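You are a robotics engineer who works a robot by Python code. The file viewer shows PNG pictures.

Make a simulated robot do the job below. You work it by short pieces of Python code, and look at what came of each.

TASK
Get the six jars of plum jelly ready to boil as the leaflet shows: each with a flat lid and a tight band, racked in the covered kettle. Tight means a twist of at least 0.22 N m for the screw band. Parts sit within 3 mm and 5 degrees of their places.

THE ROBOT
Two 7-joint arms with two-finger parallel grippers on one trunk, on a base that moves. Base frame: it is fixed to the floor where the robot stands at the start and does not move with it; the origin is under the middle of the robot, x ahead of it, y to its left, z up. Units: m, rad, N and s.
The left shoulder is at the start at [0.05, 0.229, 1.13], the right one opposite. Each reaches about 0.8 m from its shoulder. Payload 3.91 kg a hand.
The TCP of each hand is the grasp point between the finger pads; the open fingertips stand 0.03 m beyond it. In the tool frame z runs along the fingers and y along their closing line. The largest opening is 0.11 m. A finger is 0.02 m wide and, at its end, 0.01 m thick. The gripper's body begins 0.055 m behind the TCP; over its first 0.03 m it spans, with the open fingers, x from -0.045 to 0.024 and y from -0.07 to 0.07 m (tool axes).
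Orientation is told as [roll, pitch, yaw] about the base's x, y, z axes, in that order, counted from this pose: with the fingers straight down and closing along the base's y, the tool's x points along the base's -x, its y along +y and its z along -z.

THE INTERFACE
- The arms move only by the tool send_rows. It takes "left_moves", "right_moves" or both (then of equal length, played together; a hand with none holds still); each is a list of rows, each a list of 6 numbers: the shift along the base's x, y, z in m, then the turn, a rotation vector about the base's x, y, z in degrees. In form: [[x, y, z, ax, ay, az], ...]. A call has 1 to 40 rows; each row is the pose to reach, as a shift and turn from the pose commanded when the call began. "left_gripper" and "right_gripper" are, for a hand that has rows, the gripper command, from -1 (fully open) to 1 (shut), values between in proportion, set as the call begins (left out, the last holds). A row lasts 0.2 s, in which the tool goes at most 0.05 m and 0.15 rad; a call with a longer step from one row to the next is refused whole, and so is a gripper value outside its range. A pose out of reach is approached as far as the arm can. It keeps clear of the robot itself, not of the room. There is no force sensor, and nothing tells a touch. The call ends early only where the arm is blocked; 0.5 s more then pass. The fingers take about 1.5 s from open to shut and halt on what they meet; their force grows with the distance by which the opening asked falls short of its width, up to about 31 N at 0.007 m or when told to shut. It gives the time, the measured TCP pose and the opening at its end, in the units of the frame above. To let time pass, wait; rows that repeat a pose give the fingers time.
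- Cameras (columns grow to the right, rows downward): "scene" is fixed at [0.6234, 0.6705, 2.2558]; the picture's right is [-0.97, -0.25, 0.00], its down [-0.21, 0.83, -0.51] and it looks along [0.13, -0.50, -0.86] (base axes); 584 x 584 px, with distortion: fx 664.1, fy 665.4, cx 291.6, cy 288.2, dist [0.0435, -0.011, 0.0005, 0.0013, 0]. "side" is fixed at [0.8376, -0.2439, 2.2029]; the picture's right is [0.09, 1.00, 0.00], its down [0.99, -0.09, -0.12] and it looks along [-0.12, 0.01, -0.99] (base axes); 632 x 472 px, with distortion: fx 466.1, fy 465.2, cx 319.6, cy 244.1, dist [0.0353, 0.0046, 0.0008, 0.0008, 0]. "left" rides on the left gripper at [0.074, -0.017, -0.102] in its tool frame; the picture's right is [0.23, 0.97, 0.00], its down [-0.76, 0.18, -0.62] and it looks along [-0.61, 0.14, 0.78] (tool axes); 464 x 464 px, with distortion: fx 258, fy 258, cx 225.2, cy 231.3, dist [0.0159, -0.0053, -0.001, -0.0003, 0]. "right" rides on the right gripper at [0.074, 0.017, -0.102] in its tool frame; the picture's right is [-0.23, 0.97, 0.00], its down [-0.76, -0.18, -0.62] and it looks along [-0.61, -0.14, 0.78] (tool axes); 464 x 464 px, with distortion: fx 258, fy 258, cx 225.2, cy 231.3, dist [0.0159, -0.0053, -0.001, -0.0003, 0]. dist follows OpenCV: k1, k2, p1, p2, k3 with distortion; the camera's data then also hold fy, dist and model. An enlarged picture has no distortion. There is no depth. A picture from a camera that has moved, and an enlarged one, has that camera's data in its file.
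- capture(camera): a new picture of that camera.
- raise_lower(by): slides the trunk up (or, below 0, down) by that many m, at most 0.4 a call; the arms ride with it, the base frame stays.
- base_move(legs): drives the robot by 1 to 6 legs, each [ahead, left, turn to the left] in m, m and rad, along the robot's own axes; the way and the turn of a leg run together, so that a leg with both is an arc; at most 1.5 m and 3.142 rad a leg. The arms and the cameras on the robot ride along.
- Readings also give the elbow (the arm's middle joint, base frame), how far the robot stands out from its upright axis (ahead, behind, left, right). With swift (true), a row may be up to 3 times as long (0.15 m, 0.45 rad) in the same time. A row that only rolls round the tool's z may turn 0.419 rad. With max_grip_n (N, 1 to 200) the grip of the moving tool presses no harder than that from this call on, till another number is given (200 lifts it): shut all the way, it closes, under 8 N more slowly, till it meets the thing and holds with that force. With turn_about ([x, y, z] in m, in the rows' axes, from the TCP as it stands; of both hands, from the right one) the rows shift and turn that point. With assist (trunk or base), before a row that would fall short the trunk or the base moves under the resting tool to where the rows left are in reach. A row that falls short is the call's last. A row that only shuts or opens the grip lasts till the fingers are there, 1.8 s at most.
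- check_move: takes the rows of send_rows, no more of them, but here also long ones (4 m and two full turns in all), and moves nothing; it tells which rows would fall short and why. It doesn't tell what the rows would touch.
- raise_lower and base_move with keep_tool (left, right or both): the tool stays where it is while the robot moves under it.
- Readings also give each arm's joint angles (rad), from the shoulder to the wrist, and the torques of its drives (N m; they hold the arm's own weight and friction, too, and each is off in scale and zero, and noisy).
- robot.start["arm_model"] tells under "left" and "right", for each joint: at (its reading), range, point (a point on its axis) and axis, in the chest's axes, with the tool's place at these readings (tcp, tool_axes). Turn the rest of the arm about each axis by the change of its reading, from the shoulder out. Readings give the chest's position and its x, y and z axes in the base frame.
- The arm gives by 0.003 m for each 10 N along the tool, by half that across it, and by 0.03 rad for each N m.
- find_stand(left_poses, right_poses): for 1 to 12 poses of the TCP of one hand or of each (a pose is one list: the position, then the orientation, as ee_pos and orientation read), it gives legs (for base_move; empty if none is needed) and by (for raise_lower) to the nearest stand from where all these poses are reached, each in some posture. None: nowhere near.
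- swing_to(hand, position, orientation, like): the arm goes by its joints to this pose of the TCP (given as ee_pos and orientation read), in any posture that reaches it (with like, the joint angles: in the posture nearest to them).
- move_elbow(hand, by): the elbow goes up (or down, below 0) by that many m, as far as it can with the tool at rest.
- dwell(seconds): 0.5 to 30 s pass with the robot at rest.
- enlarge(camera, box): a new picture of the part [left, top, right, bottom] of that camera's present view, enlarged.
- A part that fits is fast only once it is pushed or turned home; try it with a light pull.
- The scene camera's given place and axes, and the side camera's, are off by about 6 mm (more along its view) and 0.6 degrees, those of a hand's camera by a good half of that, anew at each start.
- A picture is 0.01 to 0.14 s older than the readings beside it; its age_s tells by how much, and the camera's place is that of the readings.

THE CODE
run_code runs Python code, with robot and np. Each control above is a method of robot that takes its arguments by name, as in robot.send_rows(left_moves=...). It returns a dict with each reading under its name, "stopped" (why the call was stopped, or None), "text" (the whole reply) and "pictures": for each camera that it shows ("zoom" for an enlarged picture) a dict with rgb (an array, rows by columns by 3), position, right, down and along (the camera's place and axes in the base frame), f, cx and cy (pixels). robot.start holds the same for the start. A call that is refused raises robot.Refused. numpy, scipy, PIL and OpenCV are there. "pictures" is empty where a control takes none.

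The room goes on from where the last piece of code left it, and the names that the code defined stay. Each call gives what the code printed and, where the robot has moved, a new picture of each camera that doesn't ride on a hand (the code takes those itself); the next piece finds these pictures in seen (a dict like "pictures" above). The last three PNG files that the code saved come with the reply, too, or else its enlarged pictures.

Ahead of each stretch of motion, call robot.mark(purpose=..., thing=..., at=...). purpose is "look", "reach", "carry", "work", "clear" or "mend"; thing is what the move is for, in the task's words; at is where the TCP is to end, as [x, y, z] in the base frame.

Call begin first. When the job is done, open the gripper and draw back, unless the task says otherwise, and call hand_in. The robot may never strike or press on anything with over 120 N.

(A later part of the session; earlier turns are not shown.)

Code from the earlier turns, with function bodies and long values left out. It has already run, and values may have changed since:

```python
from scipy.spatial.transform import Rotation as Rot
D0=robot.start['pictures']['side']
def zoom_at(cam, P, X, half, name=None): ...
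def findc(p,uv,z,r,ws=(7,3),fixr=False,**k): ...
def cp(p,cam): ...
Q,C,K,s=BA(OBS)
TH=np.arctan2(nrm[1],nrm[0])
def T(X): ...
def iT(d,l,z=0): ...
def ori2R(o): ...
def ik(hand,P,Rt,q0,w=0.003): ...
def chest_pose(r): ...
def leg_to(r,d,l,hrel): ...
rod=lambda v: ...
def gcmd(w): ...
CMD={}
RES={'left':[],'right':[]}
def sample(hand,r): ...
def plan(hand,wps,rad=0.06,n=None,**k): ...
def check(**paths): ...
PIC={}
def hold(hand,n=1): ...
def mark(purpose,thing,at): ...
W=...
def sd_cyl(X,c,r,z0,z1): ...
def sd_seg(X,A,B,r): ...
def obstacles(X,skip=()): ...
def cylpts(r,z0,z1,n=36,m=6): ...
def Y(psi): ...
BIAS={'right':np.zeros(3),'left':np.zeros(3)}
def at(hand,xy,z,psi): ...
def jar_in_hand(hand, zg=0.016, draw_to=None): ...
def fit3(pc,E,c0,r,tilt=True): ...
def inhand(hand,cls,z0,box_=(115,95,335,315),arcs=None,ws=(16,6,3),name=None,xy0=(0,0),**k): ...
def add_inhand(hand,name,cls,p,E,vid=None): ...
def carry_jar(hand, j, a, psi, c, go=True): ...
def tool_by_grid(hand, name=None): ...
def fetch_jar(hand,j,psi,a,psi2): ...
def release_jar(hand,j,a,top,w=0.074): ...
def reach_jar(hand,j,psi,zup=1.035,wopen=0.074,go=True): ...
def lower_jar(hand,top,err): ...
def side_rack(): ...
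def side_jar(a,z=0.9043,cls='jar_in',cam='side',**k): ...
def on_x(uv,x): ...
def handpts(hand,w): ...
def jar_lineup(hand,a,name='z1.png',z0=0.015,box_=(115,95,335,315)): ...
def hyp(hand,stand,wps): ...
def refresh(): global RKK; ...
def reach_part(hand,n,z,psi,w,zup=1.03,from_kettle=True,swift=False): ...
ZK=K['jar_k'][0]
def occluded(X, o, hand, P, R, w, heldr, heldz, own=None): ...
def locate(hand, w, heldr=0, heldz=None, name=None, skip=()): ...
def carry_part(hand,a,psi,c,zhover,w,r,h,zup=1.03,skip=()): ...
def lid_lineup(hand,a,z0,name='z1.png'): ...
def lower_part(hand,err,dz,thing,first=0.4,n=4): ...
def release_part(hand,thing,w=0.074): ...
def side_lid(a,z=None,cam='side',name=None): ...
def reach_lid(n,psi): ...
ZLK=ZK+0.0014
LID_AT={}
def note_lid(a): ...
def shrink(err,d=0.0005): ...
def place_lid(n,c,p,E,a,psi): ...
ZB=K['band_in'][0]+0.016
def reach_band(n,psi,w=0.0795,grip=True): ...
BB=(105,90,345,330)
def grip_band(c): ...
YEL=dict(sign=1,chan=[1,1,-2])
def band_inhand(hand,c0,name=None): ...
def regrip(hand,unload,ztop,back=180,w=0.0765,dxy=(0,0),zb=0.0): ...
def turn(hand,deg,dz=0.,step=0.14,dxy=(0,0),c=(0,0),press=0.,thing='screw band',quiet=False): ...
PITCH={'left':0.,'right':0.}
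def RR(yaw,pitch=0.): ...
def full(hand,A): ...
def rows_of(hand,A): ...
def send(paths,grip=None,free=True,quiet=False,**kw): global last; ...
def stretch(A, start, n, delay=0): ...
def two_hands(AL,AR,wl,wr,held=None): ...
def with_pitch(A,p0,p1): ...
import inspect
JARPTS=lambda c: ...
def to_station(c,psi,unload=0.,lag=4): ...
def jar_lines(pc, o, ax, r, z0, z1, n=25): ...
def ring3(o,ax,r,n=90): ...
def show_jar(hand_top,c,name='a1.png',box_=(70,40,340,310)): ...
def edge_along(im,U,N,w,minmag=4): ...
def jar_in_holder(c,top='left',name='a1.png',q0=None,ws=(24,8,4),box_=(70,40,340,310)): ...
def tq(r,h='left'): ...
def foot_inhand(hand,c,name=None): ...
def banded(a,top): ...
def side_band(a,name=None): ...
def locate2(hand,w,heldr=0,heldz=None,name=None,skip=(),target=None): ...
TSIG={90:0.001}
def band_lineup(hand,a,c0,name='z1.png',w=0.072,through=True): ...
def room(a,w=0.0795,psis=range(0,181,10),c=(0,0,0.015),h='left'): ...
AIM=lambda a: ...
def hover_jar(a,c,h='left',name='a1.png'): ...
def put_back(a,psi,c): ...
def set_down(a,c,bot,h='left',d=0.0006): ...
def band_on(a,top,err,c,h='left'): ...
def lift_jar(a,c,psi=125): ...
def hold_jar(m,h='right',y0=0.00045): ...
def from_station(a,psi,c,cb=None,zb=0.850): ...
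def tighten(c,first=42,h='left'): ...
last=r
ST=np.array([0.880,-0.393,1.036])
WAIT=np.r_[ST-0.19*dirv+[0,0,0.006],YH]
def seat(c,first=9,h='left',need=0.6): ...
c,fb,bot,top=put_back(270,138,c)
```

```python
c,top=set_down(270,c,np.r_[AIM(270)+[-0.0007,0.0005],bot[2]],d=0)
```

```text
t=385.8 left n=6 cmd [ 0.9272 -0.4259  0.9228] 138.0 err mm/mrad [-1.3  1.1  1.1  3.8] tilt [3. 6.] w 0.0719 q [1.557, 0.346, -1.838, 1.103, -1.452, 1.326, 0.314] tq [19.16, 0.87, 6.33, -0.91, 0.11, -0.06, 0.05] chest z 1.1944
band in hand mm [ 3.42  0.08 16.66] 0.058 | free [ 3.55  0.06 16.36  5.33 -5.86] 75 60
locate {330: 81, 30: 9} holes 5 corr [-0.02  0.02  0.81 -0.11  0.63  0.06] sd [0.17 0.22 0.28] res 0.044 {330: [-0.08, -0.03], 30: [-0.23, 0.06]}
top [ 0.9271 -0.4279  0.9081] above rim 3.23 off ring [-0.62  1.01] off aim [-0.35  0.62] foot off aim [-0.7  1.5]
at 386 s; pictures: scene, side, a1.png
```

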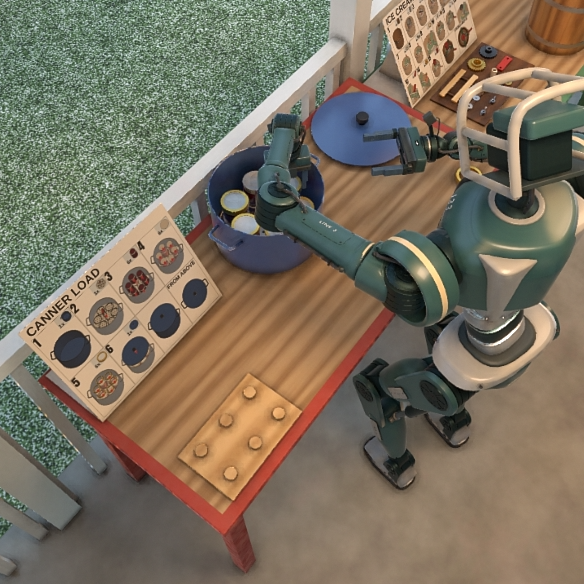

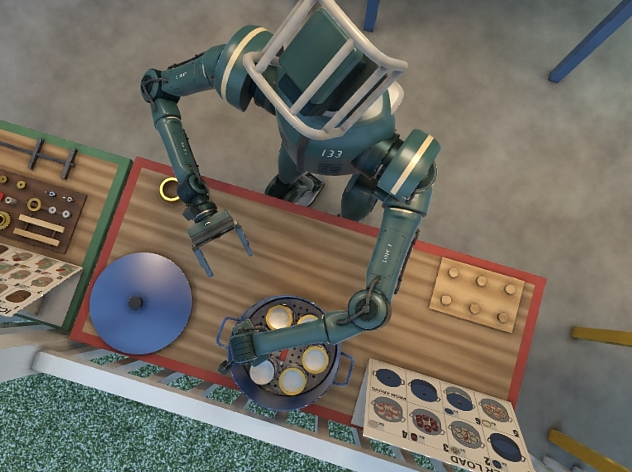

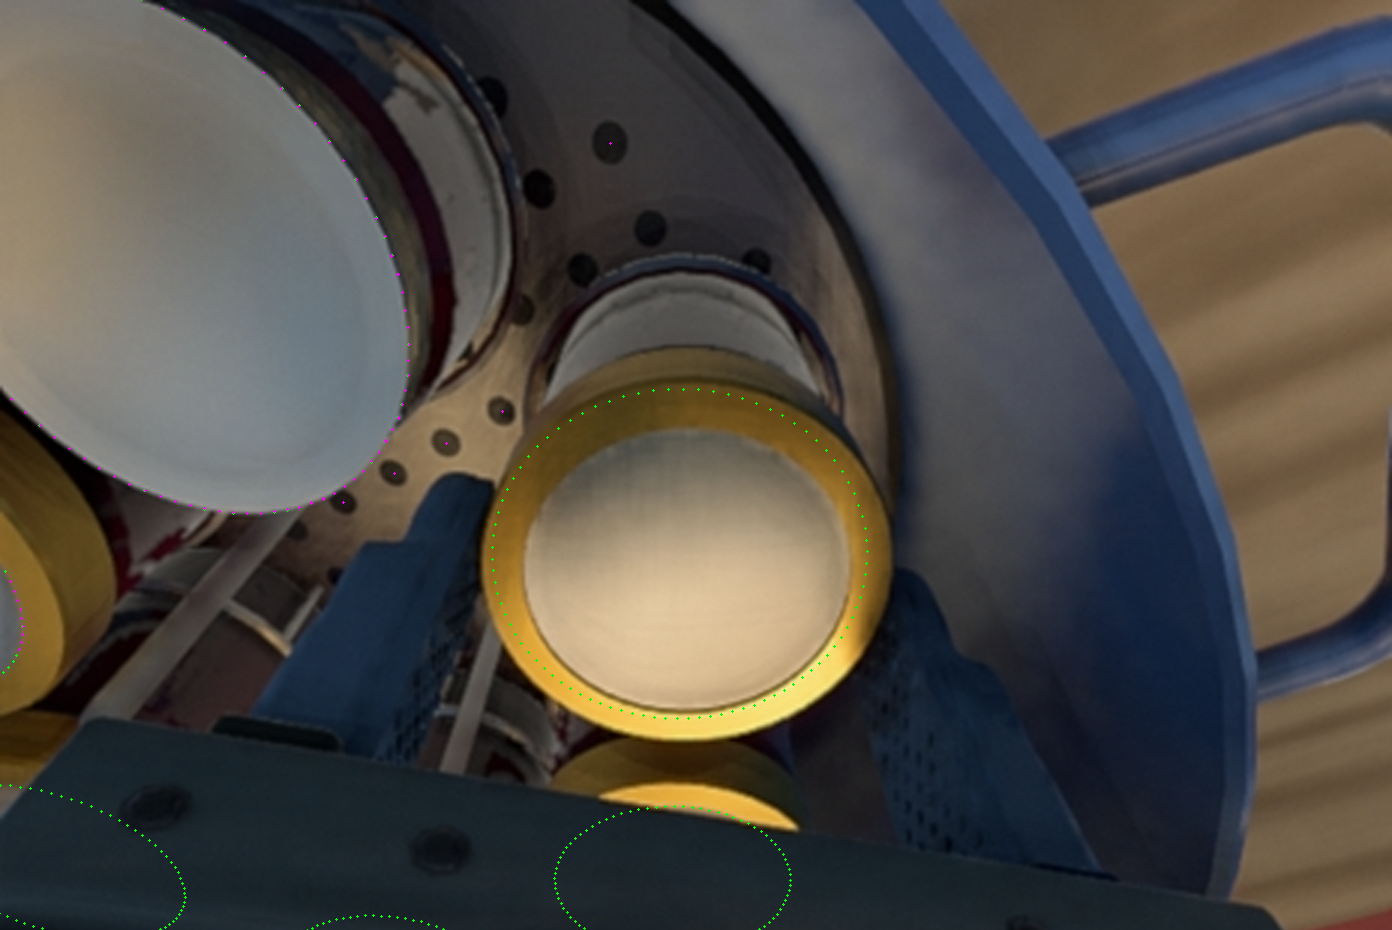

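```python
banded(270,top); TSIG[270]=0.0007
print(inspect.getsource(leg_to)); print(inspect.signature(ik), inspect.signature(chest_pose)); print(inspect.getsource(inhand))
print('kettle',T(C['kettle']),'band5',T(C['band5']),'cover',T(C['cover']),'ST',T(ST),'WAIT',T(WAIT),'base',T(np.array(last['robot x, y, heading'][:2])),np.degrees(last['robot x, y, heading'][2]-TH))
p=zoom_at('side',D0,np.r_[C['band5'],0.8146],0.06,'a1.png'); print(findc(cp(p,'d'),np.r_[C['band5'],0.8146],0.8146,0.0288,ws=(8,4,2.5),fixr=True,**YEL)[0],C['band5'])
```

```text
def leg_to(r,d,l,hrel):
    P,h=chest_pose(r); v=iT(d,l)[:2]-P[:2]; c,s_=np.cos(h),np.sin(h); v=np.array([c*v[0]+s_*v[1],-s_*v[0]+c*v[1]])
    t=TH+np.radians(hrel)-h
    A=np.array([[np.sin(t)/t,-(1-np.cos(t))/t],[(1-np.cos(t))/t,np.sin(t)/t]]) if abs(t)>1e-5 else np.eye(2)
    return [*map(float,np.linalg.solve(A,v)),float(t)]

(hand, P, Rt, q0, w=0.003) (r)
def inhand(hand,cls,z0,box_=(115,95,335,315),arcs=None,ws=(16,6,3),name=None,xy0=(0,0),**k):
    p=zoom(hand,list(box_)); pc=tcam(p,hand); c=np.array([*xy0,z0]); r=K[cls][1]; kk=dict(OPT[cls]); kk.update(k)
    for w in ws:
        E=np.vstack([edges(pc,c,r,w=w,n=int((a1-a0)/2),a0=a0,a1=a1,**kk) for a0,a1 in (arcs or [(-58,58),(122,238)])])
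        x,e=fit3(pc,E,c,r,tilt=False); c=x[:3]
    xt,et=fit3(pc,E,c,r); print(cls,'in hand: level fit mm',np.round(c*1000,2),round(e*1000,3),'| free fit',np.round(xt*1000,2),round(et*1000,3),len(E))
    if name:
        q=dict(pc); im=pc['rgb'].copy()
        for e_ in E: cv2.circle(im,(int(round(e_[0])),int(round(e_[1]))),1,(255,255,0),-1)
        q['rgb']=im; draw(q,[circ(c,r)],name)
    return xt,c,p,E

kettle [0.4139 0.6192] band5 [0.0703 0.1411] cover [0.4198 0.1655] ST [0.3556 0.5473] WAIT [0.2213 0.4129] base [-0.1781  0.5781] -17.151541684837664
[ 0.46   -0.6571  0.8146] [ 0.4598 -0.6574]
at 386 s; pictures: a1.png
```

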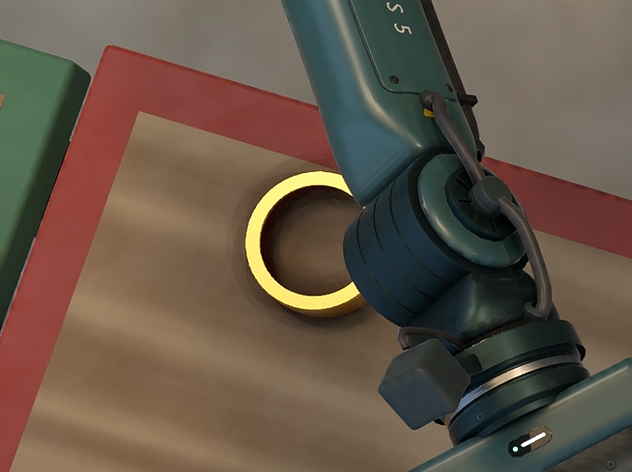

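```python
STAND2=(-0.178,0.635,17.2); lsum=0.581+0.635
ST2=iT(T(ST)[0],lsum-T(ST)[1],1.036); PHI2=-45; YH2=Y(PHI2)+np.pi; dirv2=np.array([np.cos(Y(PHI2)),np.sin(Y(PHI2)),0]); WAIT2=np.r_[ST2-0.19*dirv2+[0,0,0.006],YH2]
Pc,hc=chest_pose(last); dturn=TH+np.radians(STAND2[2])-hc; Pn=iT(*STAND2[:2])
def before_turn(X): return np.r_[Pc[:2]+rod([0,0,-dturn])[:2,:2]@(X[:2]-Pn[:2]),X[2],X[3]-dturn]
def after_turn(X): return np.r_[Pn[:2]+rod([0,0,dturn])[:2,:2]@(X[:2]-Pc[:2]),X[2],X[3]+dturn]
WL0=before_turn(WAIT2); print(WL0,np.degrees(WL0[3]-TH),np.degrees(dturn))
def clear2(AL,AR,wl,wr,held=None,skip=()):
    from scipy.spatial import cKDTree
    AL=full('left',AL);AR=full('right',AR); n=max(len(AL),len(AR)); AL=np.vstack([AL]+[AL[-1:]]*(n-len(AL))); AR=np.vstack([AR]+[AR[-1:]]*(n-len(AR)))
    w_=cylpts(0.047,-0.24,-0.11,n=16,m=6); pts={'left':np.vstack([handpts('left',wl),w_]),'right':np.vstack([handpts('right',wr),w_])}; best={}
    def up(k,v,i):
        if v<best.get(k,(0.03 if k not in('hands','held-hand') else 9,))[0]: best[k]=(round(float(v),4),i)
    for i,(a,b) in enumerate(zip(AL,AR)):
        q={'left':a,'right':b}; X={h:q[h][:3]+pts[h]@RR(q[h][3],q[h][4]).T for h in q}; up('hands',cKDTree(X['left']).query(X['right'])[0].min(),i)
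        if held is not None:
            h,hp=held; X['held']=q[h][:3]+hp@RR(q[h][3],q[h][4]).T; up('held-hand',cKDTree(X['right' if h=='left' else 'left']).query(X['held'])[0].min(),i)
        for h in X:
            for k,v in obstacles(X[h],skip).items(): up((h,k),v.min(),i)
    return best
def steps(h,A):
    A=full(h,A); B=np.vstack([np.r_[CMD[h],PITCH[h]],A]); Rs=Rot.from_euler('yz',B[:,[4,3]]); return round(np.linalg.norm(np.diff(B[:,:3],axis=0),axis=1).max(),4),round((Rs[1:]*Rs[:-1].inv()).magnitude().max(),4)
ease=lambda t: 0.5*t+0.5*(3*t*t-2*t**3)
BIAS['right']=np.array([0.0,-0.0005,-0.0005]); PSI5=-70
g=at('right',C['band5'],ZB,PSI5); s0=CMD['right'].copy(); a=g.copy(); a[2]=1.02; a[3]=s0[3]; a1=g+[0,0,0.03,0]; a1[3]=s0[3]; g0=g.copy(); g0[3]=s0[3]
B=plan('right',[a,a1,g0],rad=[0.12,0.01],v0=0.2,v1=0.06,n=22); k=int(np.argmax(B[:,2]<0.90)); t=ease(np.minimum(1,np.arange(1,len(B)+1)/(k+1))); B=np.c_[B[:,:3],s0[3]+(g[3]-s0[3])*t,np.pi/2*(1-t)]
s0=CMD['left'].copy(); u1=s0.copy(); u1[2]=1.065; e=WL0.copy(); e[3]=s0[3]
A=plan('left',[u1,e],rad=0.05,v0=0.12,v1=0.1,n=len(B)); k=int(np.argmax(A[:,2]>1.0)); t=ease(np.clip((np.arange(len(A))-k+1)/(len(A)-k),0,1)); A=np.c_[A[:,:3],s0[3]+(WL0[3]-s0[3])*t,np.pi/2*t]
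print(len(A),len(B),steps('left',A),steps('right',B)); print(clear2(A,B,0.0775,0.0795)); print(check(left=A,right=B)); print(np.round(np.c_[A,B],3))
```

```text
[ 0.7584 -0.4027  1.042   1.3585] 100.56081881105715 34.43918118894284
22 22 (np.float64(0.0199), np.float64(0.1325)) (np.float64(0.0278), np.float64(0.1423))
{'hands': (0.141, 0), ('left', 'kettle'): (0.0069, 0), ('left', 'kettle handle'): (0.0275, 1), ('left', 'rack handle'): (0.0284, 1), ('left', 'jar4'): (0.0054, 1), ('left', 'jar3'): (0.0018, 1), ('right', 'band5'): (0.0032, 21), ('right', 'table'): (0.0025, 21)}
every row is in reach
[[ 0.927 -0.426  0.927  2.012  0.     0.698 -0.47   1.041 -2.714  1.517]
 [ 0.927 -0.426  0.933  2.012  0.     0.687 -0.479  1.04  -2.664  1.448]
 [ 0.927 -0.426  0.943  2.012  0.     0.671 -0.491  1.039 -2.606  1.367]
 [ 0.927 -0.426  0.955  2.012  0.     0.651 -0.507  1.037 -2.54   1.276]
 [ 0.927 -0.426  0.971  2.012  0.     0.629 -0.524  1.035 -2.468  1.176]
 [ 0.927 -0.426  0.989  2.012  0.     0.608 -0.541  1.033 -2.391  1.069]
 [ 0.927 -0.426  1.009  1.988  0.058  0.586 -0.558  1.031 -2.31   0.958]
 [ 0.926 -0.426  1.029  1.957  0.132  0.564 -0.575  1.029 -2.227  0.843]
 [ 0.918 -0.425  1.047  1.92   0.22   0.542 -0.592  1.027 -2.144  0.728]
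 [ 0.902 -0.422  1.057  1.879  0.319  0.521 -0.609  1.022 -2.061  0.613]
 [ 0.883 -0.42   1.059  1.834  0.428  0.5   -0.625  1.014 -1.981  0.502]
 [ 0.863 -0.417  1.056  1.786  0.543  0.481 -0.64   1.    -1.904  0.395]
 [ 0.845 -0.415  1.054  1.736  0.663  0.467 -0.651  0.979 -1.831  0.295]
 [ 0.829 -0.412  1.052  1.685  0.785  0.46  -0.656  0.953 -1.765  0.203]
 [ 0.814 -0.41   1.05   1.634  0.908  0.46  -0.657  0.926 -1.707  0.122]
 [ 0.801 -0.409  1.048  1.584  1.028  0.46  -0.657  0.902 -1.657  0.054]
 [ 0.789 -0.407  1.046  1.536  1.143  0.46  -0.657  0.882 -1.618  0.   ]
 [ 0.78  -0.406  1.045  1.491  1.252  0.46  -0.657  0.865 -1.618  0.   ]
 [ 0.772 -0.405  1.044  1.45   1.351  0.46  -0.657  0.851 -1.618  0.   ]
 [ 0.766 -0.404  1.043  1.413  1.439  0.46  -0.657  0.841 -1.618  0.   ]
 [ 0.761 -0.403  1.042  1.383  1.513  0.46  -0.657  0.834 -1.618  0.   ]
 [ 0.758 -0.403  1.042  1.358  1.571  0.46  -0.657  0.831 -1.618  0.   ]]
at 386 s; pictures: scene, side
```

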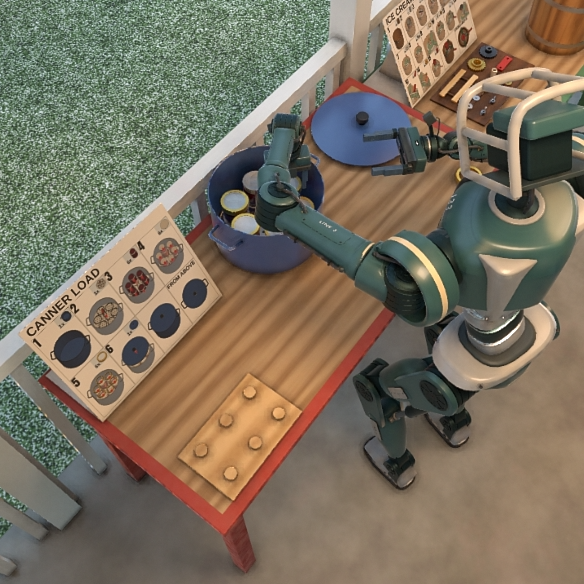

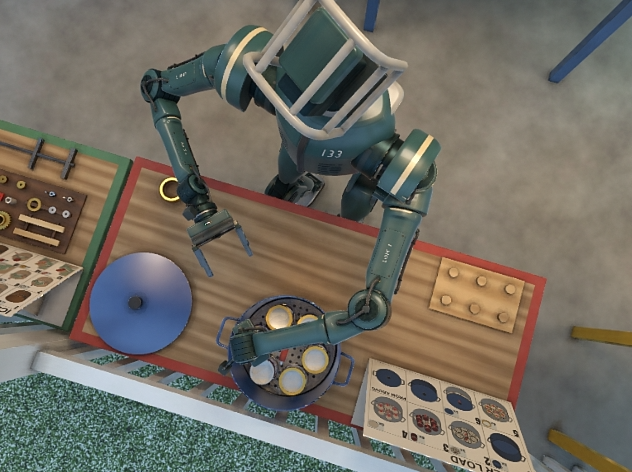

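```python
release_part('left','jar of plum jelly',0.0775); print(last['left_width']); assert last['left_width']>0.075
mark('reach','screw band',g); r=send({'left':A,'right':B},grip={'right':gcmd(0.086)},max_grip_n=200)
hand='right'; xt,c,p,E=inhand(hand,'band_in',0.016,box_=BB,name='z1.png')
side_rack(); side_band(90); side_band(30); side_band(150); side_band(210); cc=side_band(270); side_lid(330); zoom_at('side',D0,np.r_[C['kettle'],0.9],0.16,'a1.png')
```

```text
0.0782
t=391.5 left n=22 cmd [ 0.7584 -0.4027  1.042 ] 100.6 err mm/mrad [-1.  -0.2  1.3 -4.7] tilt [-2.  -1.2] w 0.0782 q [0.742, 0.934, -1.157, 2.128, -2.88, -0.002, 0.766] tq [9.21, 4.05, 6.45, 3.61, 0.08, -0.55, 0.0] chest z 1.1951
t=391.5 right n=22 cmd [ 0.4598 -0.6569  0.8311] -70.0 err mm/mrad [-0.7 -0.6  0.4 -2.7] tilt [6.2 2.4] w 0.0864 q [0.621, 1.216, -1.031, 1.929, -1.976, 1.335, -1.545] tq [7.98, 9.29, 3.96, 2.16, 0.1, 0.01, 0.02] chest z 1.1951
band_in in hand: level fit mm [-0.12  1.01 16.53] 0.022 | free fit [-0.31  0.96 16.9  -7.03  0.13] 0.016 116
rack moved mm/mrad [ 0.09 -0.24 -2.89] 24
band on 90 [ 0.9962 -0.273   0.9078] 120 [1.     0.0001] off ring mm [-0.12 -2.09] off stored [ 0.23 -0.14]
band on 30 [ 1.0459 -0.3396  0.9078] 120 [1.     0.0001] off ring mm [-1.73  0.57] off stored [ 0.1  -0.04]
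band on 150 [ 0.9109 -0.2804  0.9078] 120 [1. 0.] off ring mm [0.07 0.35] off stored [ 0.07 -0.08]
band on 210 [ 0.8762 -0.36    0.9078] 120 [1. 0.] off ring mm [-0.28 -0.25] off stored [-0.06 -0.02]
band on 270 [ 0.9271 -0.4277  0.9078] 120 [1. 0.] off ring mm [-0.62  1.15] off stored [ 0.35 -0.74]
lid on 330 side [ 1.0137 -0.4187  0.9068] 119 [1.     0.0001] off its jar mm [0.14 0.18]
at 392 s; pictures: scene, side, z1.png, a1.png
```

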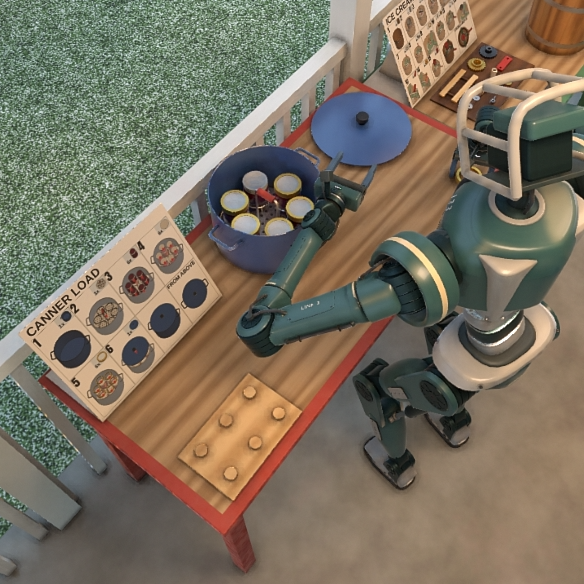

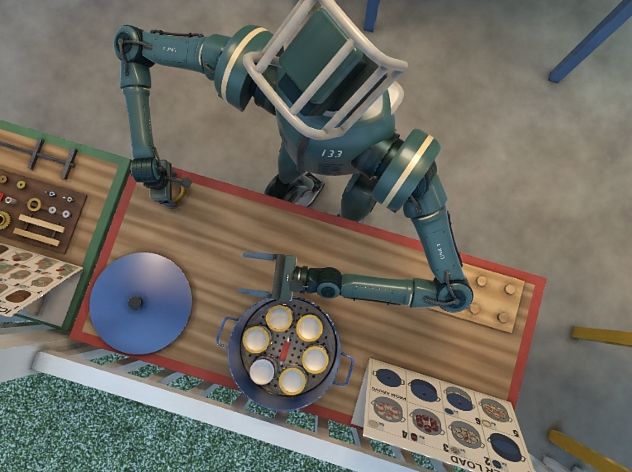

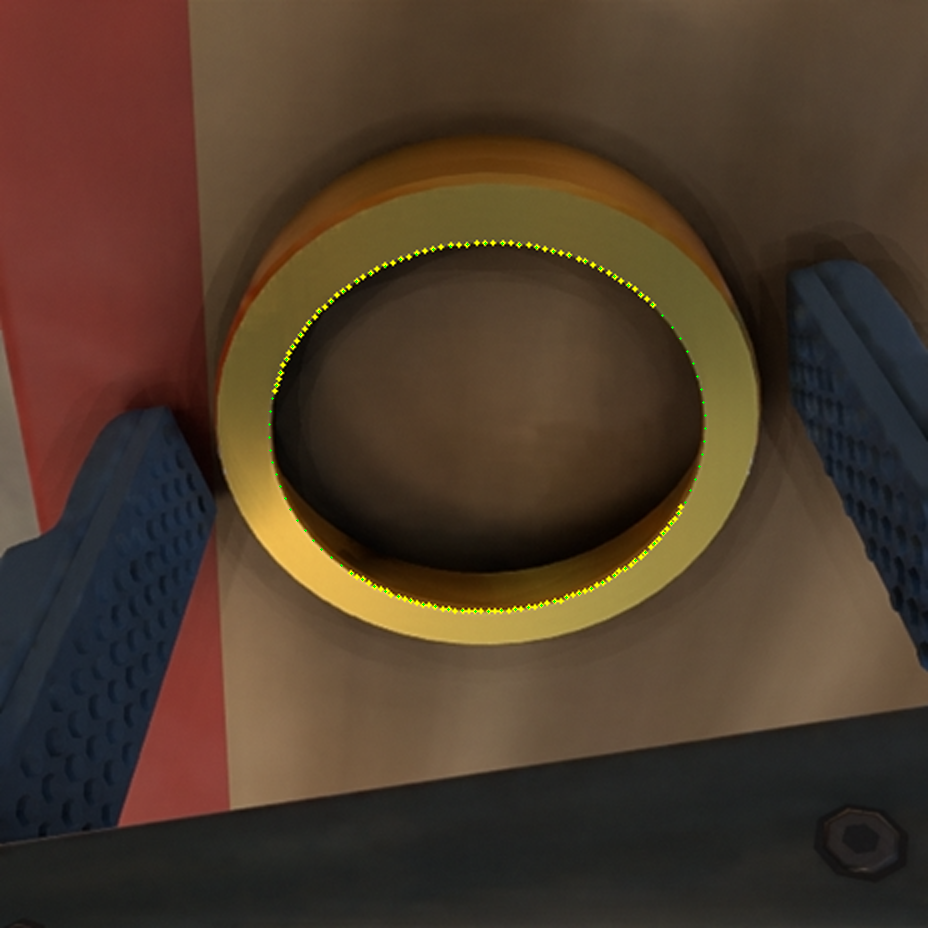

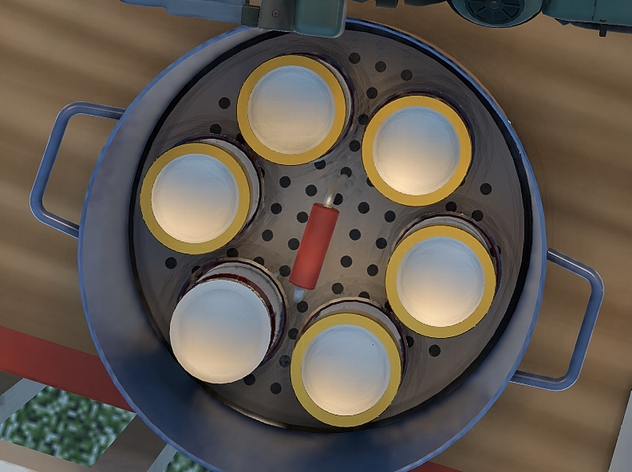

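```python
banded(270,cc); TSIG[270]=0.0005
mark('carry','screw band',CMD['right']+[0,0,0.2,0]); c=grip_band(c); W['bands'].pop('band5')
s0=CMD['right'].copy(); e=s0.copy(); e[2]=1.045; e[3]=Y(-25); w1=s0+[0,0,0.02,0]
B=plan('right',[w1,e],rad=0.005,v0=0.12,v1=0.2,w=0.147); print(len(B),clear2(hold('left'),B,0.1,0.072,('right',cylpts(0.0362,c[2],c[2]+0.016,m=2)))); ck=check(right=B); assert 'every row' in ck,ck
r=send({'left':hold('left'),'right':B},grip={'left':gcmd(0.10)})
xt,c=band_inhand('right',c,'z2.png'); print(T(after_turn(CMD['right'])),T(after_turn(CMD['left'])),r['stands out'],r['left_elbow'],r['right_elbow']); print(leg_to(r,*STAND2))
```

```text
width 0.0718
band_in in hand: level fit mm [-0.04 -0.03 16.59] 0.025 | free fit [-0.22 -0.07 16.94 -6.41 -1.48] 0.018 116
9 {'hands': (0.2373, 1), 'held-hand': (0.297, 8), ('right', 'table'): (0.0143, 0), ('held', 'table'): (0.0117, 0)}
t=394.7 left n=9 cmd [ 0.7584 -0.4027  1.042 ] 100.6 err mm/mrad [-1.  -0.1  1.  -6.2] tilt [0.2 0.2] w 0.1001 q [0.742, 0.935, -1.159, 2.128, -2.88, 0.0, 0.766] tq [10.45, 3.71, 5.68, 4.11, 0.0, -0.73, 0.14] chest z 1.1951
t=394.7 right n=9 cmd [ 0.4598 -0.6569  1.045 ] -25.0 err mm/mrad [-0.1  1.   2.8 -1.7] tilt [ 6.3 -2.2] w 0.0718 q [1.009, 1.304, -0.785, 2.091, -1.571, 1.847, -2.272] tq [7.99, 5.47, 3.94, 0.02, 0.05, 0.12, 0.06] chest z 1.1951
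band in hand mm [-0.05 -0.02 16.74] 0.035 | free [-0.08 -0.03 16.82 -1.47  0.75] 75 60
[0.273  0.4143] [0.2213 0.8031] [0.499, 0.295, 0.534, 0.593] [0.8477, 0.0795, 1.052] [0.1709, -0.6483, 1.1566]
[-0.0002275584240697393, 0.05591118825987263, 0.601077103437948]
at 395 s; pictures: scene, side, z2.png
```

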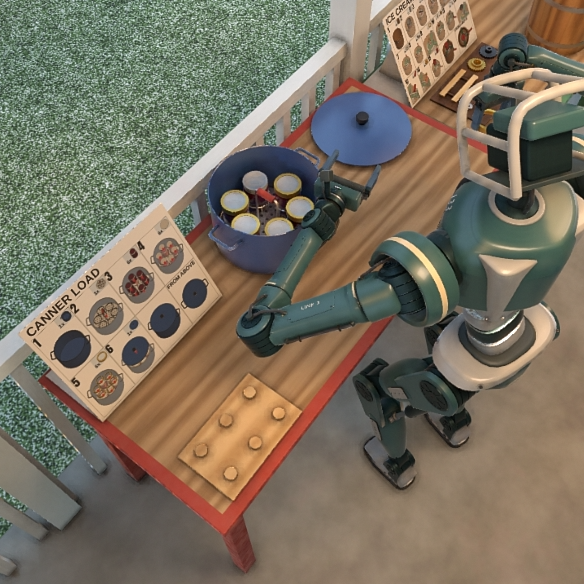

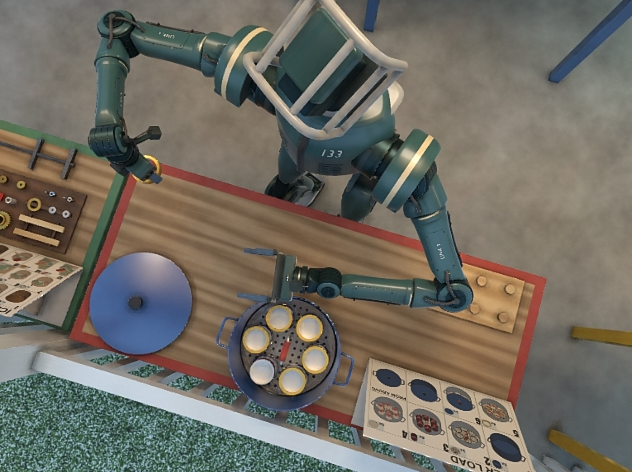

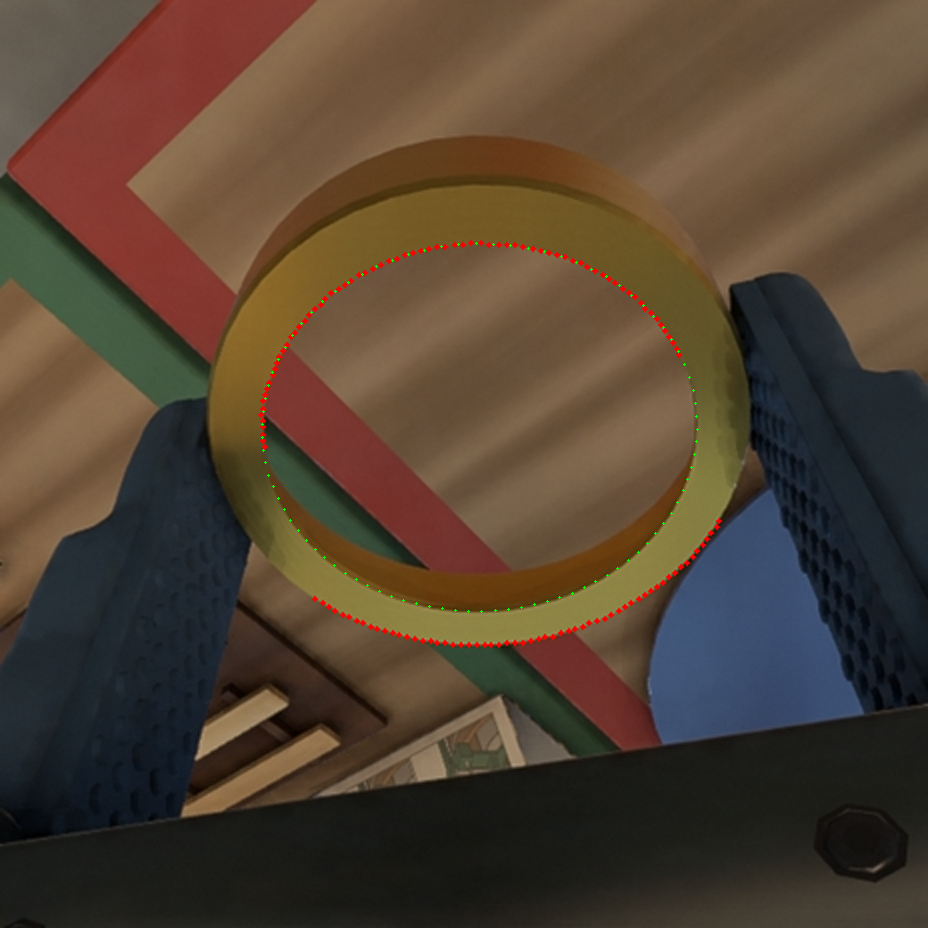

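```python
h0=chest_pose(last)[1]; old={h:CMD[h].copy() for h in CMD}; pred={h:after_turn(CMD[h]) for h in CMD}
mark('carry','screw band',pred['right']); r=robot.base_move(legs=[leg_to(last,*STAND2)]); last=r; print(r['text'])
Pn2,h1=chest_pose(r); print('stand',T(Pn2),np.degrees(h1-TH))
for h in CMD:
    PIC[h]=sample(h,r); P,R,_=PIC[h]; er=Rot.from_matrix(R@RR(old[h][3]+h1-h0,PITCH[h]).T).as_rotvec(); print(h,P,pred[h],np.round(er*1000,1))
```

```text
t: 396.8
left_ee_pos: [0.8539, -0.107, 1.0422]
left_orientation: [-1.228, 1.568, 0.727]
left_width: 0.1001
left_joint angles: [0.742, 0.935, -1.159, 2.128, -2.88, 0.0, 0.766]
left_joint torques: [9.19, 3.27, 5.52, 3.67, 0.02, -0.62, 0.1]
left_elbow: [0.6555, 0.3396, 1.0545]
right_ee_pos: [0.7536, -0.4839, 1.0459]
right_orientation: [-0.001, -0.001, -0.233]
right_width: 0.0718
right_joint angles: [1.005, 1.306, -0.787, 2.098, -1.578, 1.843, -2.267]
right_joint torques: [7.48, 6.57, 4.29, 0.31, 0.13, -0.07, -0.04]
right_elbow: [0.5078, -0.6404, 1.1576]
trunk travel left (down, up): [-0.415, 0.088]
robot x, y, heading: [0.4246, -0.1078, -0.094]
stands out: [0.499, 0.295, 0.534, 0.593]
chest position: [0.4211, -0.1069, 1.1949]
chest axes: [[0.9955, -0.0945, -0.0002], [0.0945, 0.9955, 0.0001], [0.0001, -0.0002, 1.0]]
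stand [-0.1782  0.6339] 17.30364378532508
left [ 0.8549 -0.1073  1.0426] [ 0.8549 -0.1051  1.042   1.9595] [ 1.4 -1.6 -6.2]
right [ 0.7531 -0.4838  1.0461] [ 0.7524 -0.4837  1.045  -0.2319] [-0.9 -0.8 -3.1]
at 397 s; pictures: scene, side
```

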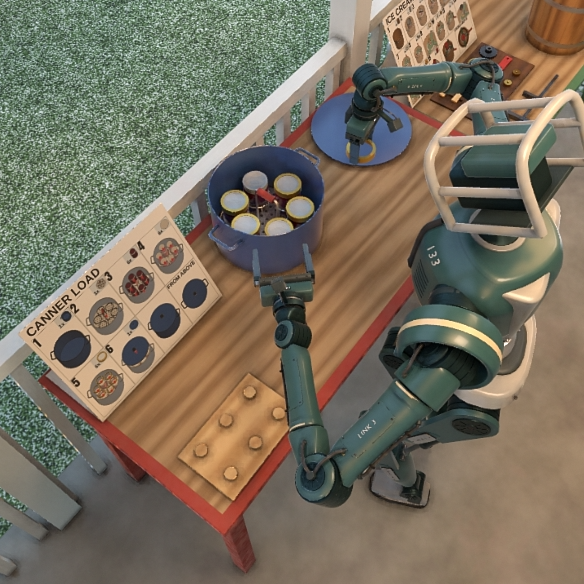

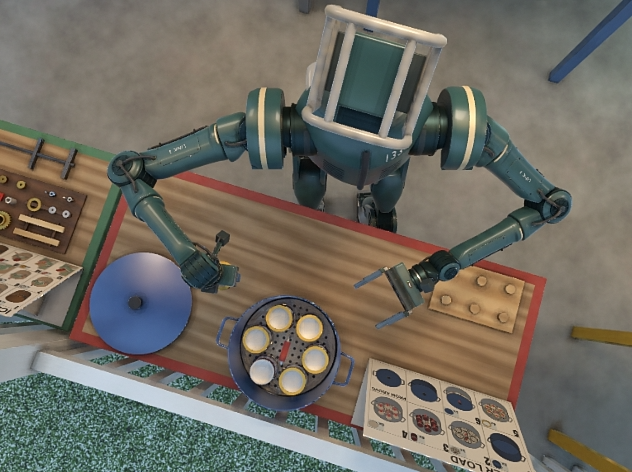

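```python
for h in CMD:
    o=old[h]; xy=Pn2[:2]+rod([0,0,h1-hc])[:2,:2]@(o[:2]-Pc[:2]); print(h,xy,PIC[h][0]); CMD[h]=np.r_[0.5*xy+0.5*(PIC[h][0][:2]-(np.array([-0.001,-0.0007]) if h=='left' else np.array([-0.0006,0.0007]))),o[2],o[3]+h1-h0]; RES[h]=[np.zeros(4)]; BIAS[h]=np.zeros(3)
PS=20; e=at('right',(C['k330']+LID_AT[330][:2])/2-(ori2R([0,0,Y(PS)])@np.r_[c[:2],0])[:2],ZLK+0.0215+c[2],PS); u1=e.copy(); u1[2]=1.04; e1=e.copy(); e1[2]=0.965
B=plan('right',[u1,e1,e],rad=[0.04,0.005],v0=0.2,v1=0.06); B=np.vstack([B,B[-1:]])
print(len(B),clear2(hold('left'),B,0.1,0.072,('right',cylpts(0.0362,c[2],c[2]+0.016,m=2)))); print(check(right=B))
tt=np.array([e+[0,0,-0.018,-t] for t in np.linspace(0,np.radians(322),16)]); print(check(right=np.vstack([B,tt]))); print(clear2(hold('left'),np.array([e+[0,0,-0.018,-t] for t in np.linspace(0,np.radians(322),65)]),0.1,0.072,skip=('jar4',)))
```

```text
left [ 0.8543 -0.1053] [ 0.8549 -0.1073  1.0426]
right [ 0.7525 -0.4841] [ 0.7531 -0.4838  1.0461]
12 {'hands': (0.2386, 9), 'held-hand': (0.2675, 3), ('right', 'kettle'): (0.0085, 11), ('right', 'rack handle'): (0.0086, 10), ('held', 'kettle'): (0.0196, 11), ('held', 'rack handle'): (0.0182, 8), ('right', 'jar1'): (0.0054, 11), ('held', 'jar4'): (0.0058, 10), ('held', 'jar1'): (0.0131, 11), ('held', 'jar3'): (0.0148, 11), ('right', 'jar4'): (0.0082, 11)}
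every row is in reach
every row is in reach
{'hands': (0.208, 10), ('right', 'kettle'): (0.0031, 25), ('right', 'rack handle'): (0.0033, 29), ('right', 'jar1'): (0.0019, 42), ('right', 'jar3'): (0.0036, 54)}
at 397 s; pictures: scene, side
```

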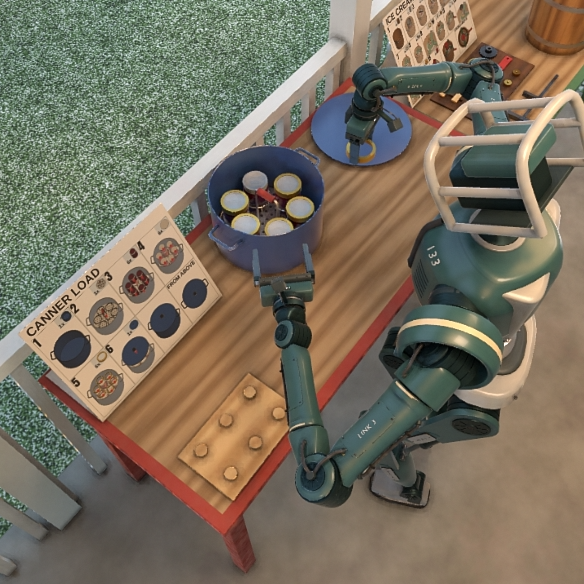

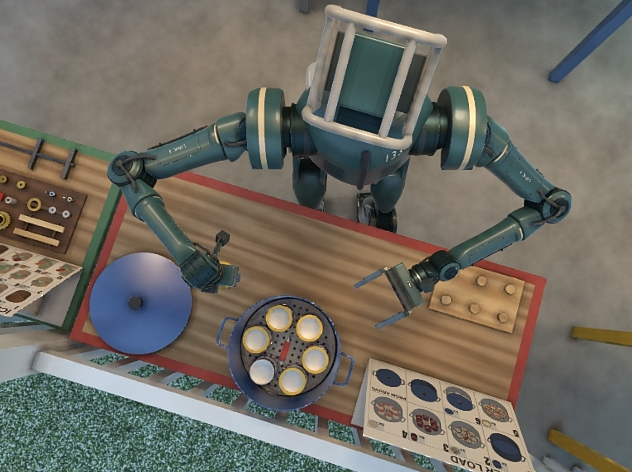

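```python
mark('carry','screw band',e); send({'right':B})
top,err,c=band_lineup('right',330,c)
```

```text
t=399.4 right n=12 cmd [ 1.0137 -0.4186  0.9445] 20.0 err mm/mrad [ 0.8  0.1  1.9 -5. ] tilt [ 0.5 -4.6] w 0.0718 q [1.351, 0.45, -1.274, 0.855, -1.85, 1.585, -2.812] tq [16.33, 1.89, 3.4, 1.34, 0.06, -0.06, -0.02] chest z 1.1941
band in hand mm [-0.08 -0.06 16.59] 0.039 | free [-0.28 -0.09 17.01 -7.32 -1.21] 75 60
locate {330: 82, 270: 36, 30: 25, 90: 7} holes 14 corr [-1.74  0.25 -0.24 -0.02  0.88  0.57] sd [0.21 0.18 0.24] res 0.048 {330: [-0.18, -0.03], 30: [-0.2, 0.5], 90: [-0.04, 0.19], 270: [0.41, -0.12]}
band top [ 1.0129 -0.4183  0.9295] above rim mm 24.69 off mm [-0.66  0.35] bias [-0.93  0.36  1.64]
at 399 s; pictures: scene, side, z1.png
```

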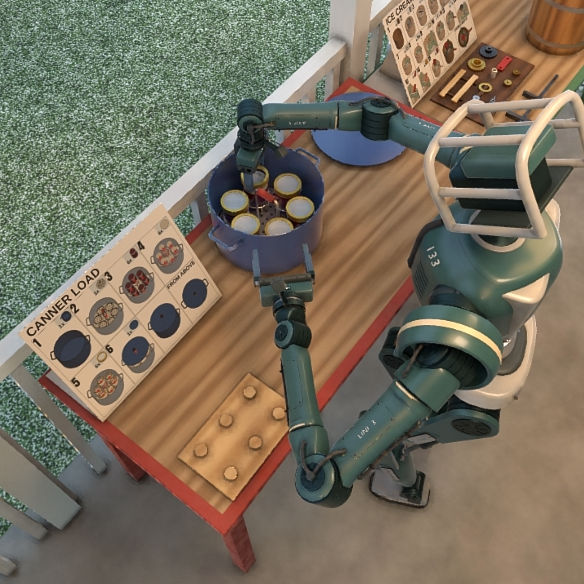

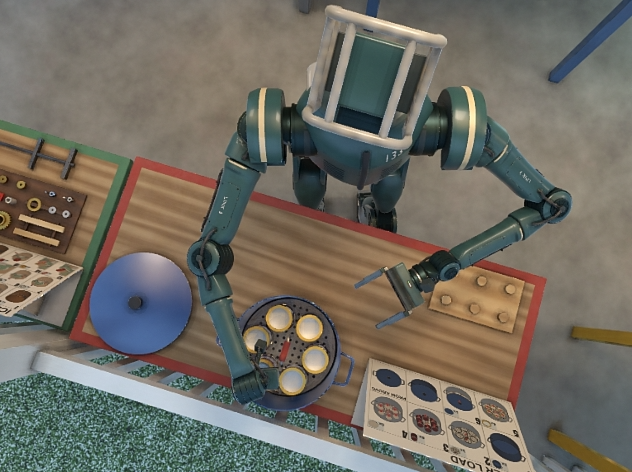

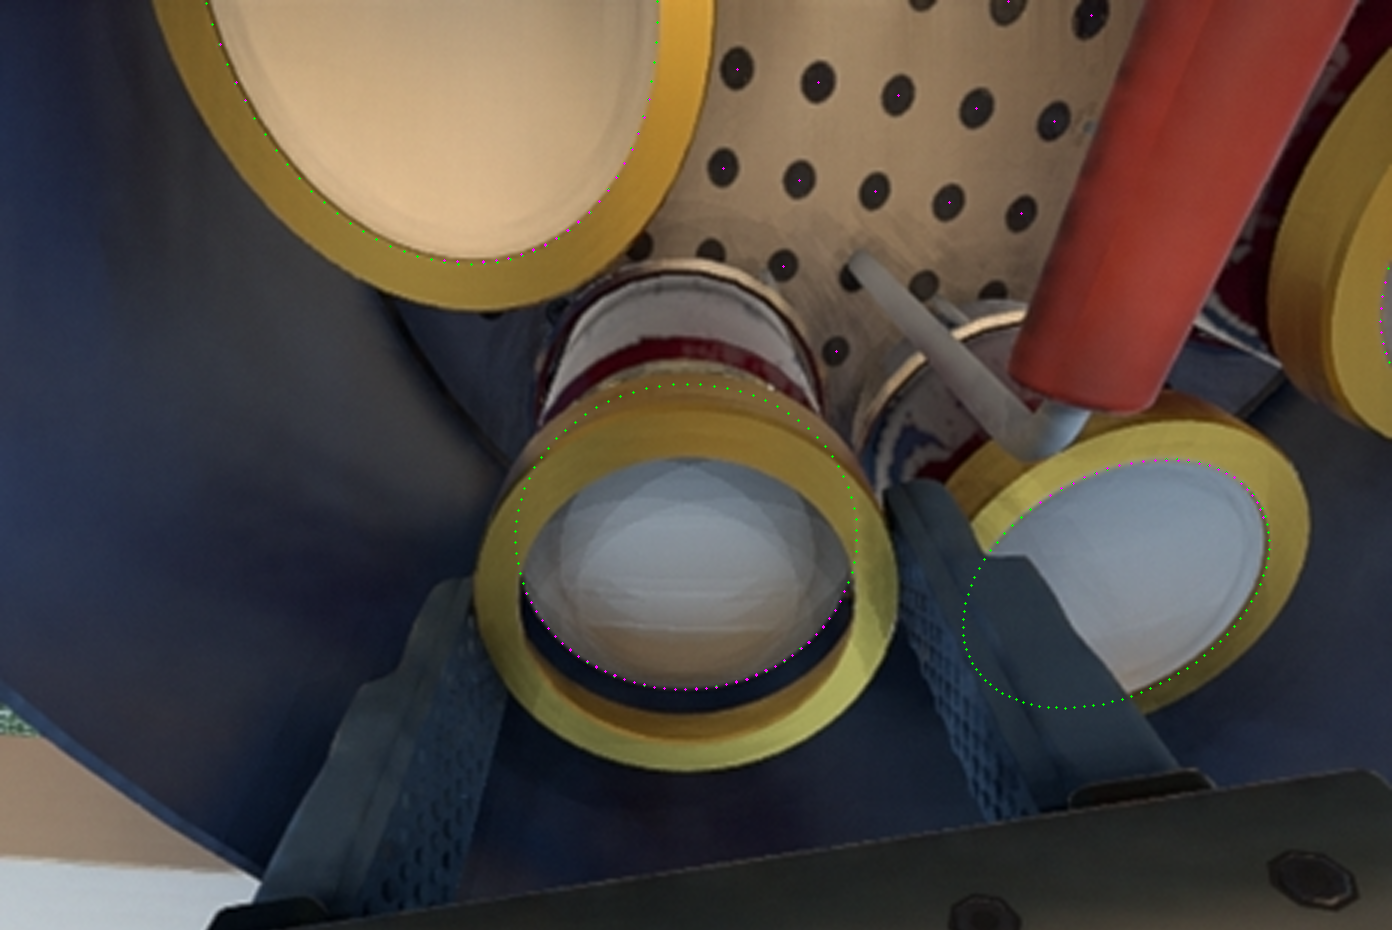

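```python
lower_part('right',shrink(err,0.0005),-(top[2]-ZLK-0.0175),'screw band',first=0.6,n=3); top,err,c=band_lineup('right',330,c,name=None)
assert np.linalg.norm(err)<0.0013
lower_part('right',shrink(err,0.0005),-(top[2]-ZK-0.0085)-0.0015,'screw band',first=0.3,n=4)
top,err,c=band_lineup('right',330,c,through=False)
```

```text
t=400.1 right n=3 cmd [ 1.0139 -0.4187  0.9387] 20.0 err mm/mrad [-0.2  0.9  1.6 -5.2] tilt [ 2.6 -4.4] w 0.0718 q [1.342, 0.45, -1.278, 0.855, -1.852, 1.574, -2.81] tq [16.24, 0.89, 3.14, 1.47, 0.03, -0.06, -0.01] chest z 1.1941
band in hand mm [-0.1  -0.06 16.63] 0.037 | free [-0.26 -0.09 16.95 -5.8  -0.95] 75 60
locate {330: 60, 270: 31, 30: 22} holes 15 corr [-1.28 -0.05  0.39 -0.66  0.7   0.81] sd [0.22 0.18 0.25] res 0.038 {330: [-0.18, -0.09], 30: [-0.15, 0.42], 270: [0.42, -0.12]}
band top [ 1.0126 -0.4178  0.9241] above rim mm 19.25 off mm [-0.94  0.84] bias [-1.45  0.88  2.03]
t=401.1 right n=4 cmd [ 1.0144 -0.4192  0.9264] 20.0 err mm/mrad [ 0.3 -0.3  2.9 -5.2] tilt [ 0.5 -4.6] w 0.0718 q [1.33, 0.438, -1.283, 0.826, -1.855, 1.553, -2.826] tq [12.95, 0.61, 2.18, 0.94, 0.03, -0.22, -0.02] chest z 1.1942
band in hand mm [-0.31 -0.09 17.02] 0.036 | free [-0.26 -0.08 16.92  1.84  0.71] 75 60
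locate {270: 30, 30: 18} holes 13 corr [-1.39  0.7   0.51  0.57  0.57  0.29] sd [0.22 0.22 0.48] res 0.035 {30: [-0.43, 0.23], 270: [0.19, 0.12]}
band top [ 1.0137 -0.4189  0.9128] above rim mm 7.96 off mm [-0.01 -0.32] bias [-1.12  0.36  3.39]
at 401 s; pictures: scene, side, z1.png
```

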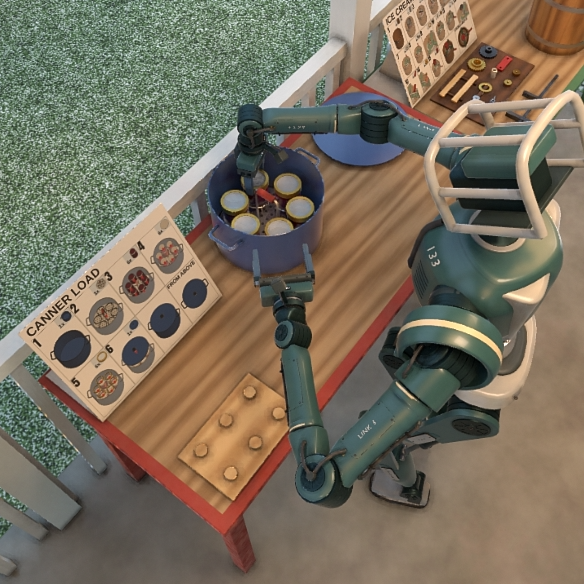

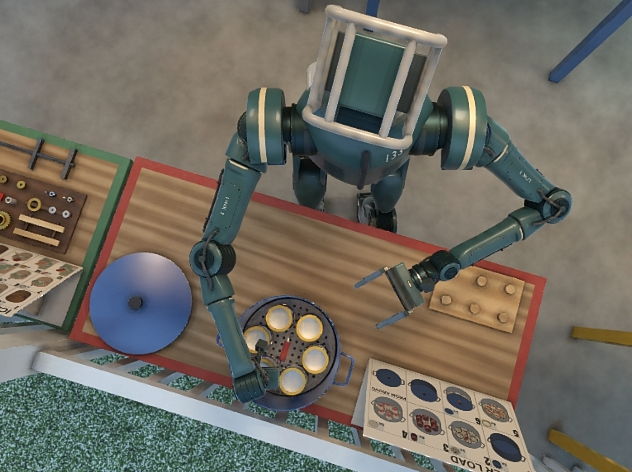

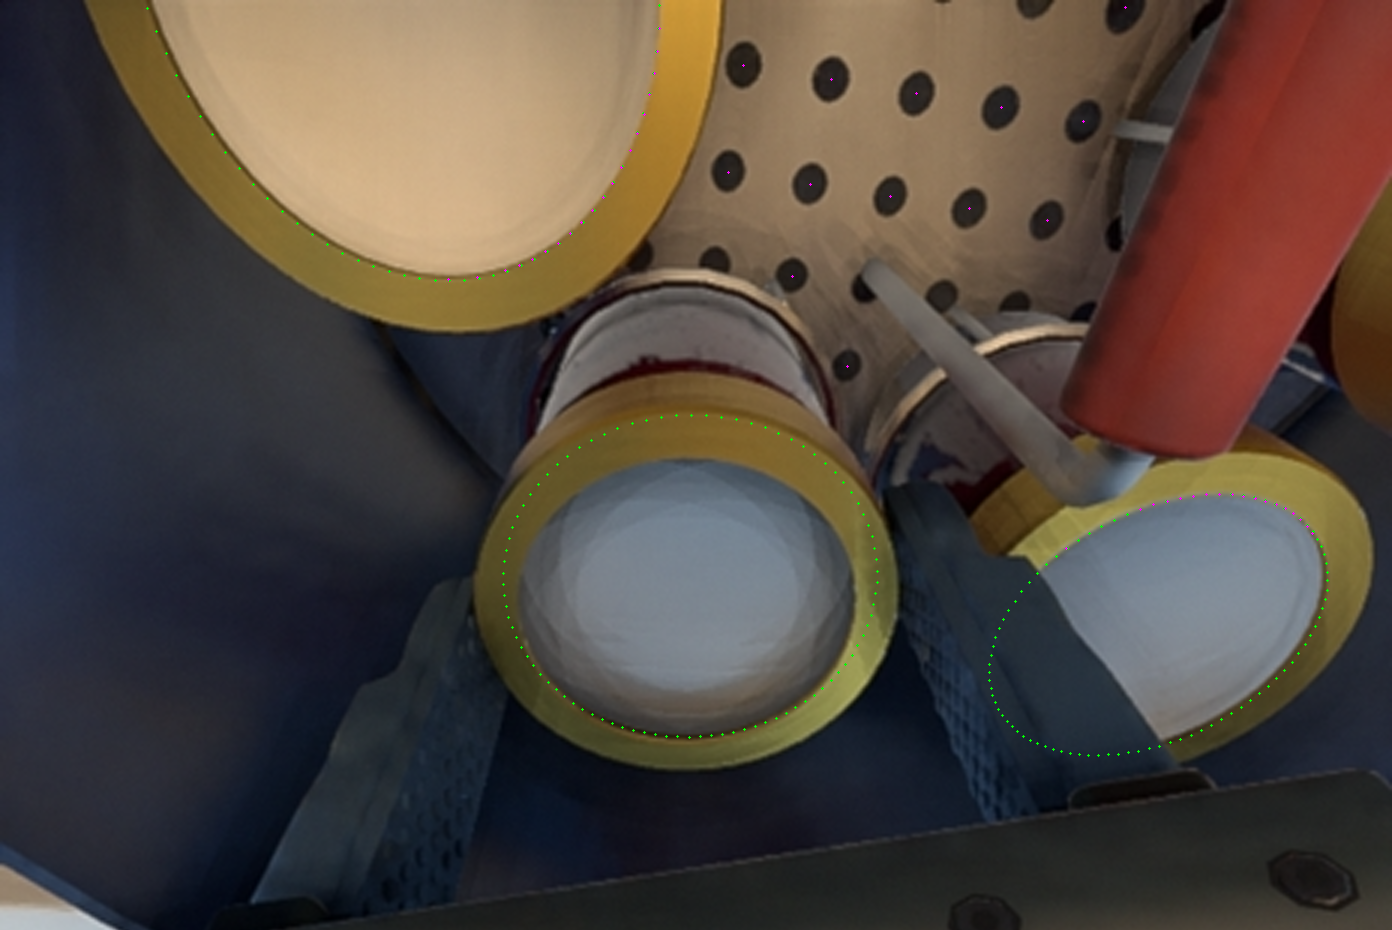

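```python
r=turn('right',322,dz=-0.0043,c=c,press=0.002,step=0.147,dxy=-0.5*err); print(tq(r,'right'))
top,err,c=band_lineup('right',330,c,through=False)
```

```text
t=409.4 right n=40 cmd [ 1.0145 -0.4192  0.9201] -302.0 err mm/mrad [0.6 1.2 5.9 2.4] tilt [-0.3  0. ] w 0.0718 q [1.171, 0.351, -0.845, 0.806, -2.243, 1.688, 2.704] tq [12.65, 0.84, 1.92, 2.71, 0.12, -0.35, 0.14] chest z 1.1957
(0.136, np.float64(0.0023581596498163998))
band in hand mm [-0.18 -0.06 16.97] 0.038 | free [-0.22 -0.08 17.05 -1.81  1.47] 75 60
locate {270: 31, 30: 9} holes 9 corr [-1.19 -0.92 -0.17  0.09  0.17  0.53] sd [0.23 0.29 0.44] res 0.026 {30: [-0.08, 0.07], 270: [0.22, 0.31]}
band top [ 1.014  -0.4189  0.9089] above rim mm 4.01 off mm [ 0.32 -0.29] bias [-0.6   0.3   5.68]
at 409 s; pictures: scene, side, z1.png
```

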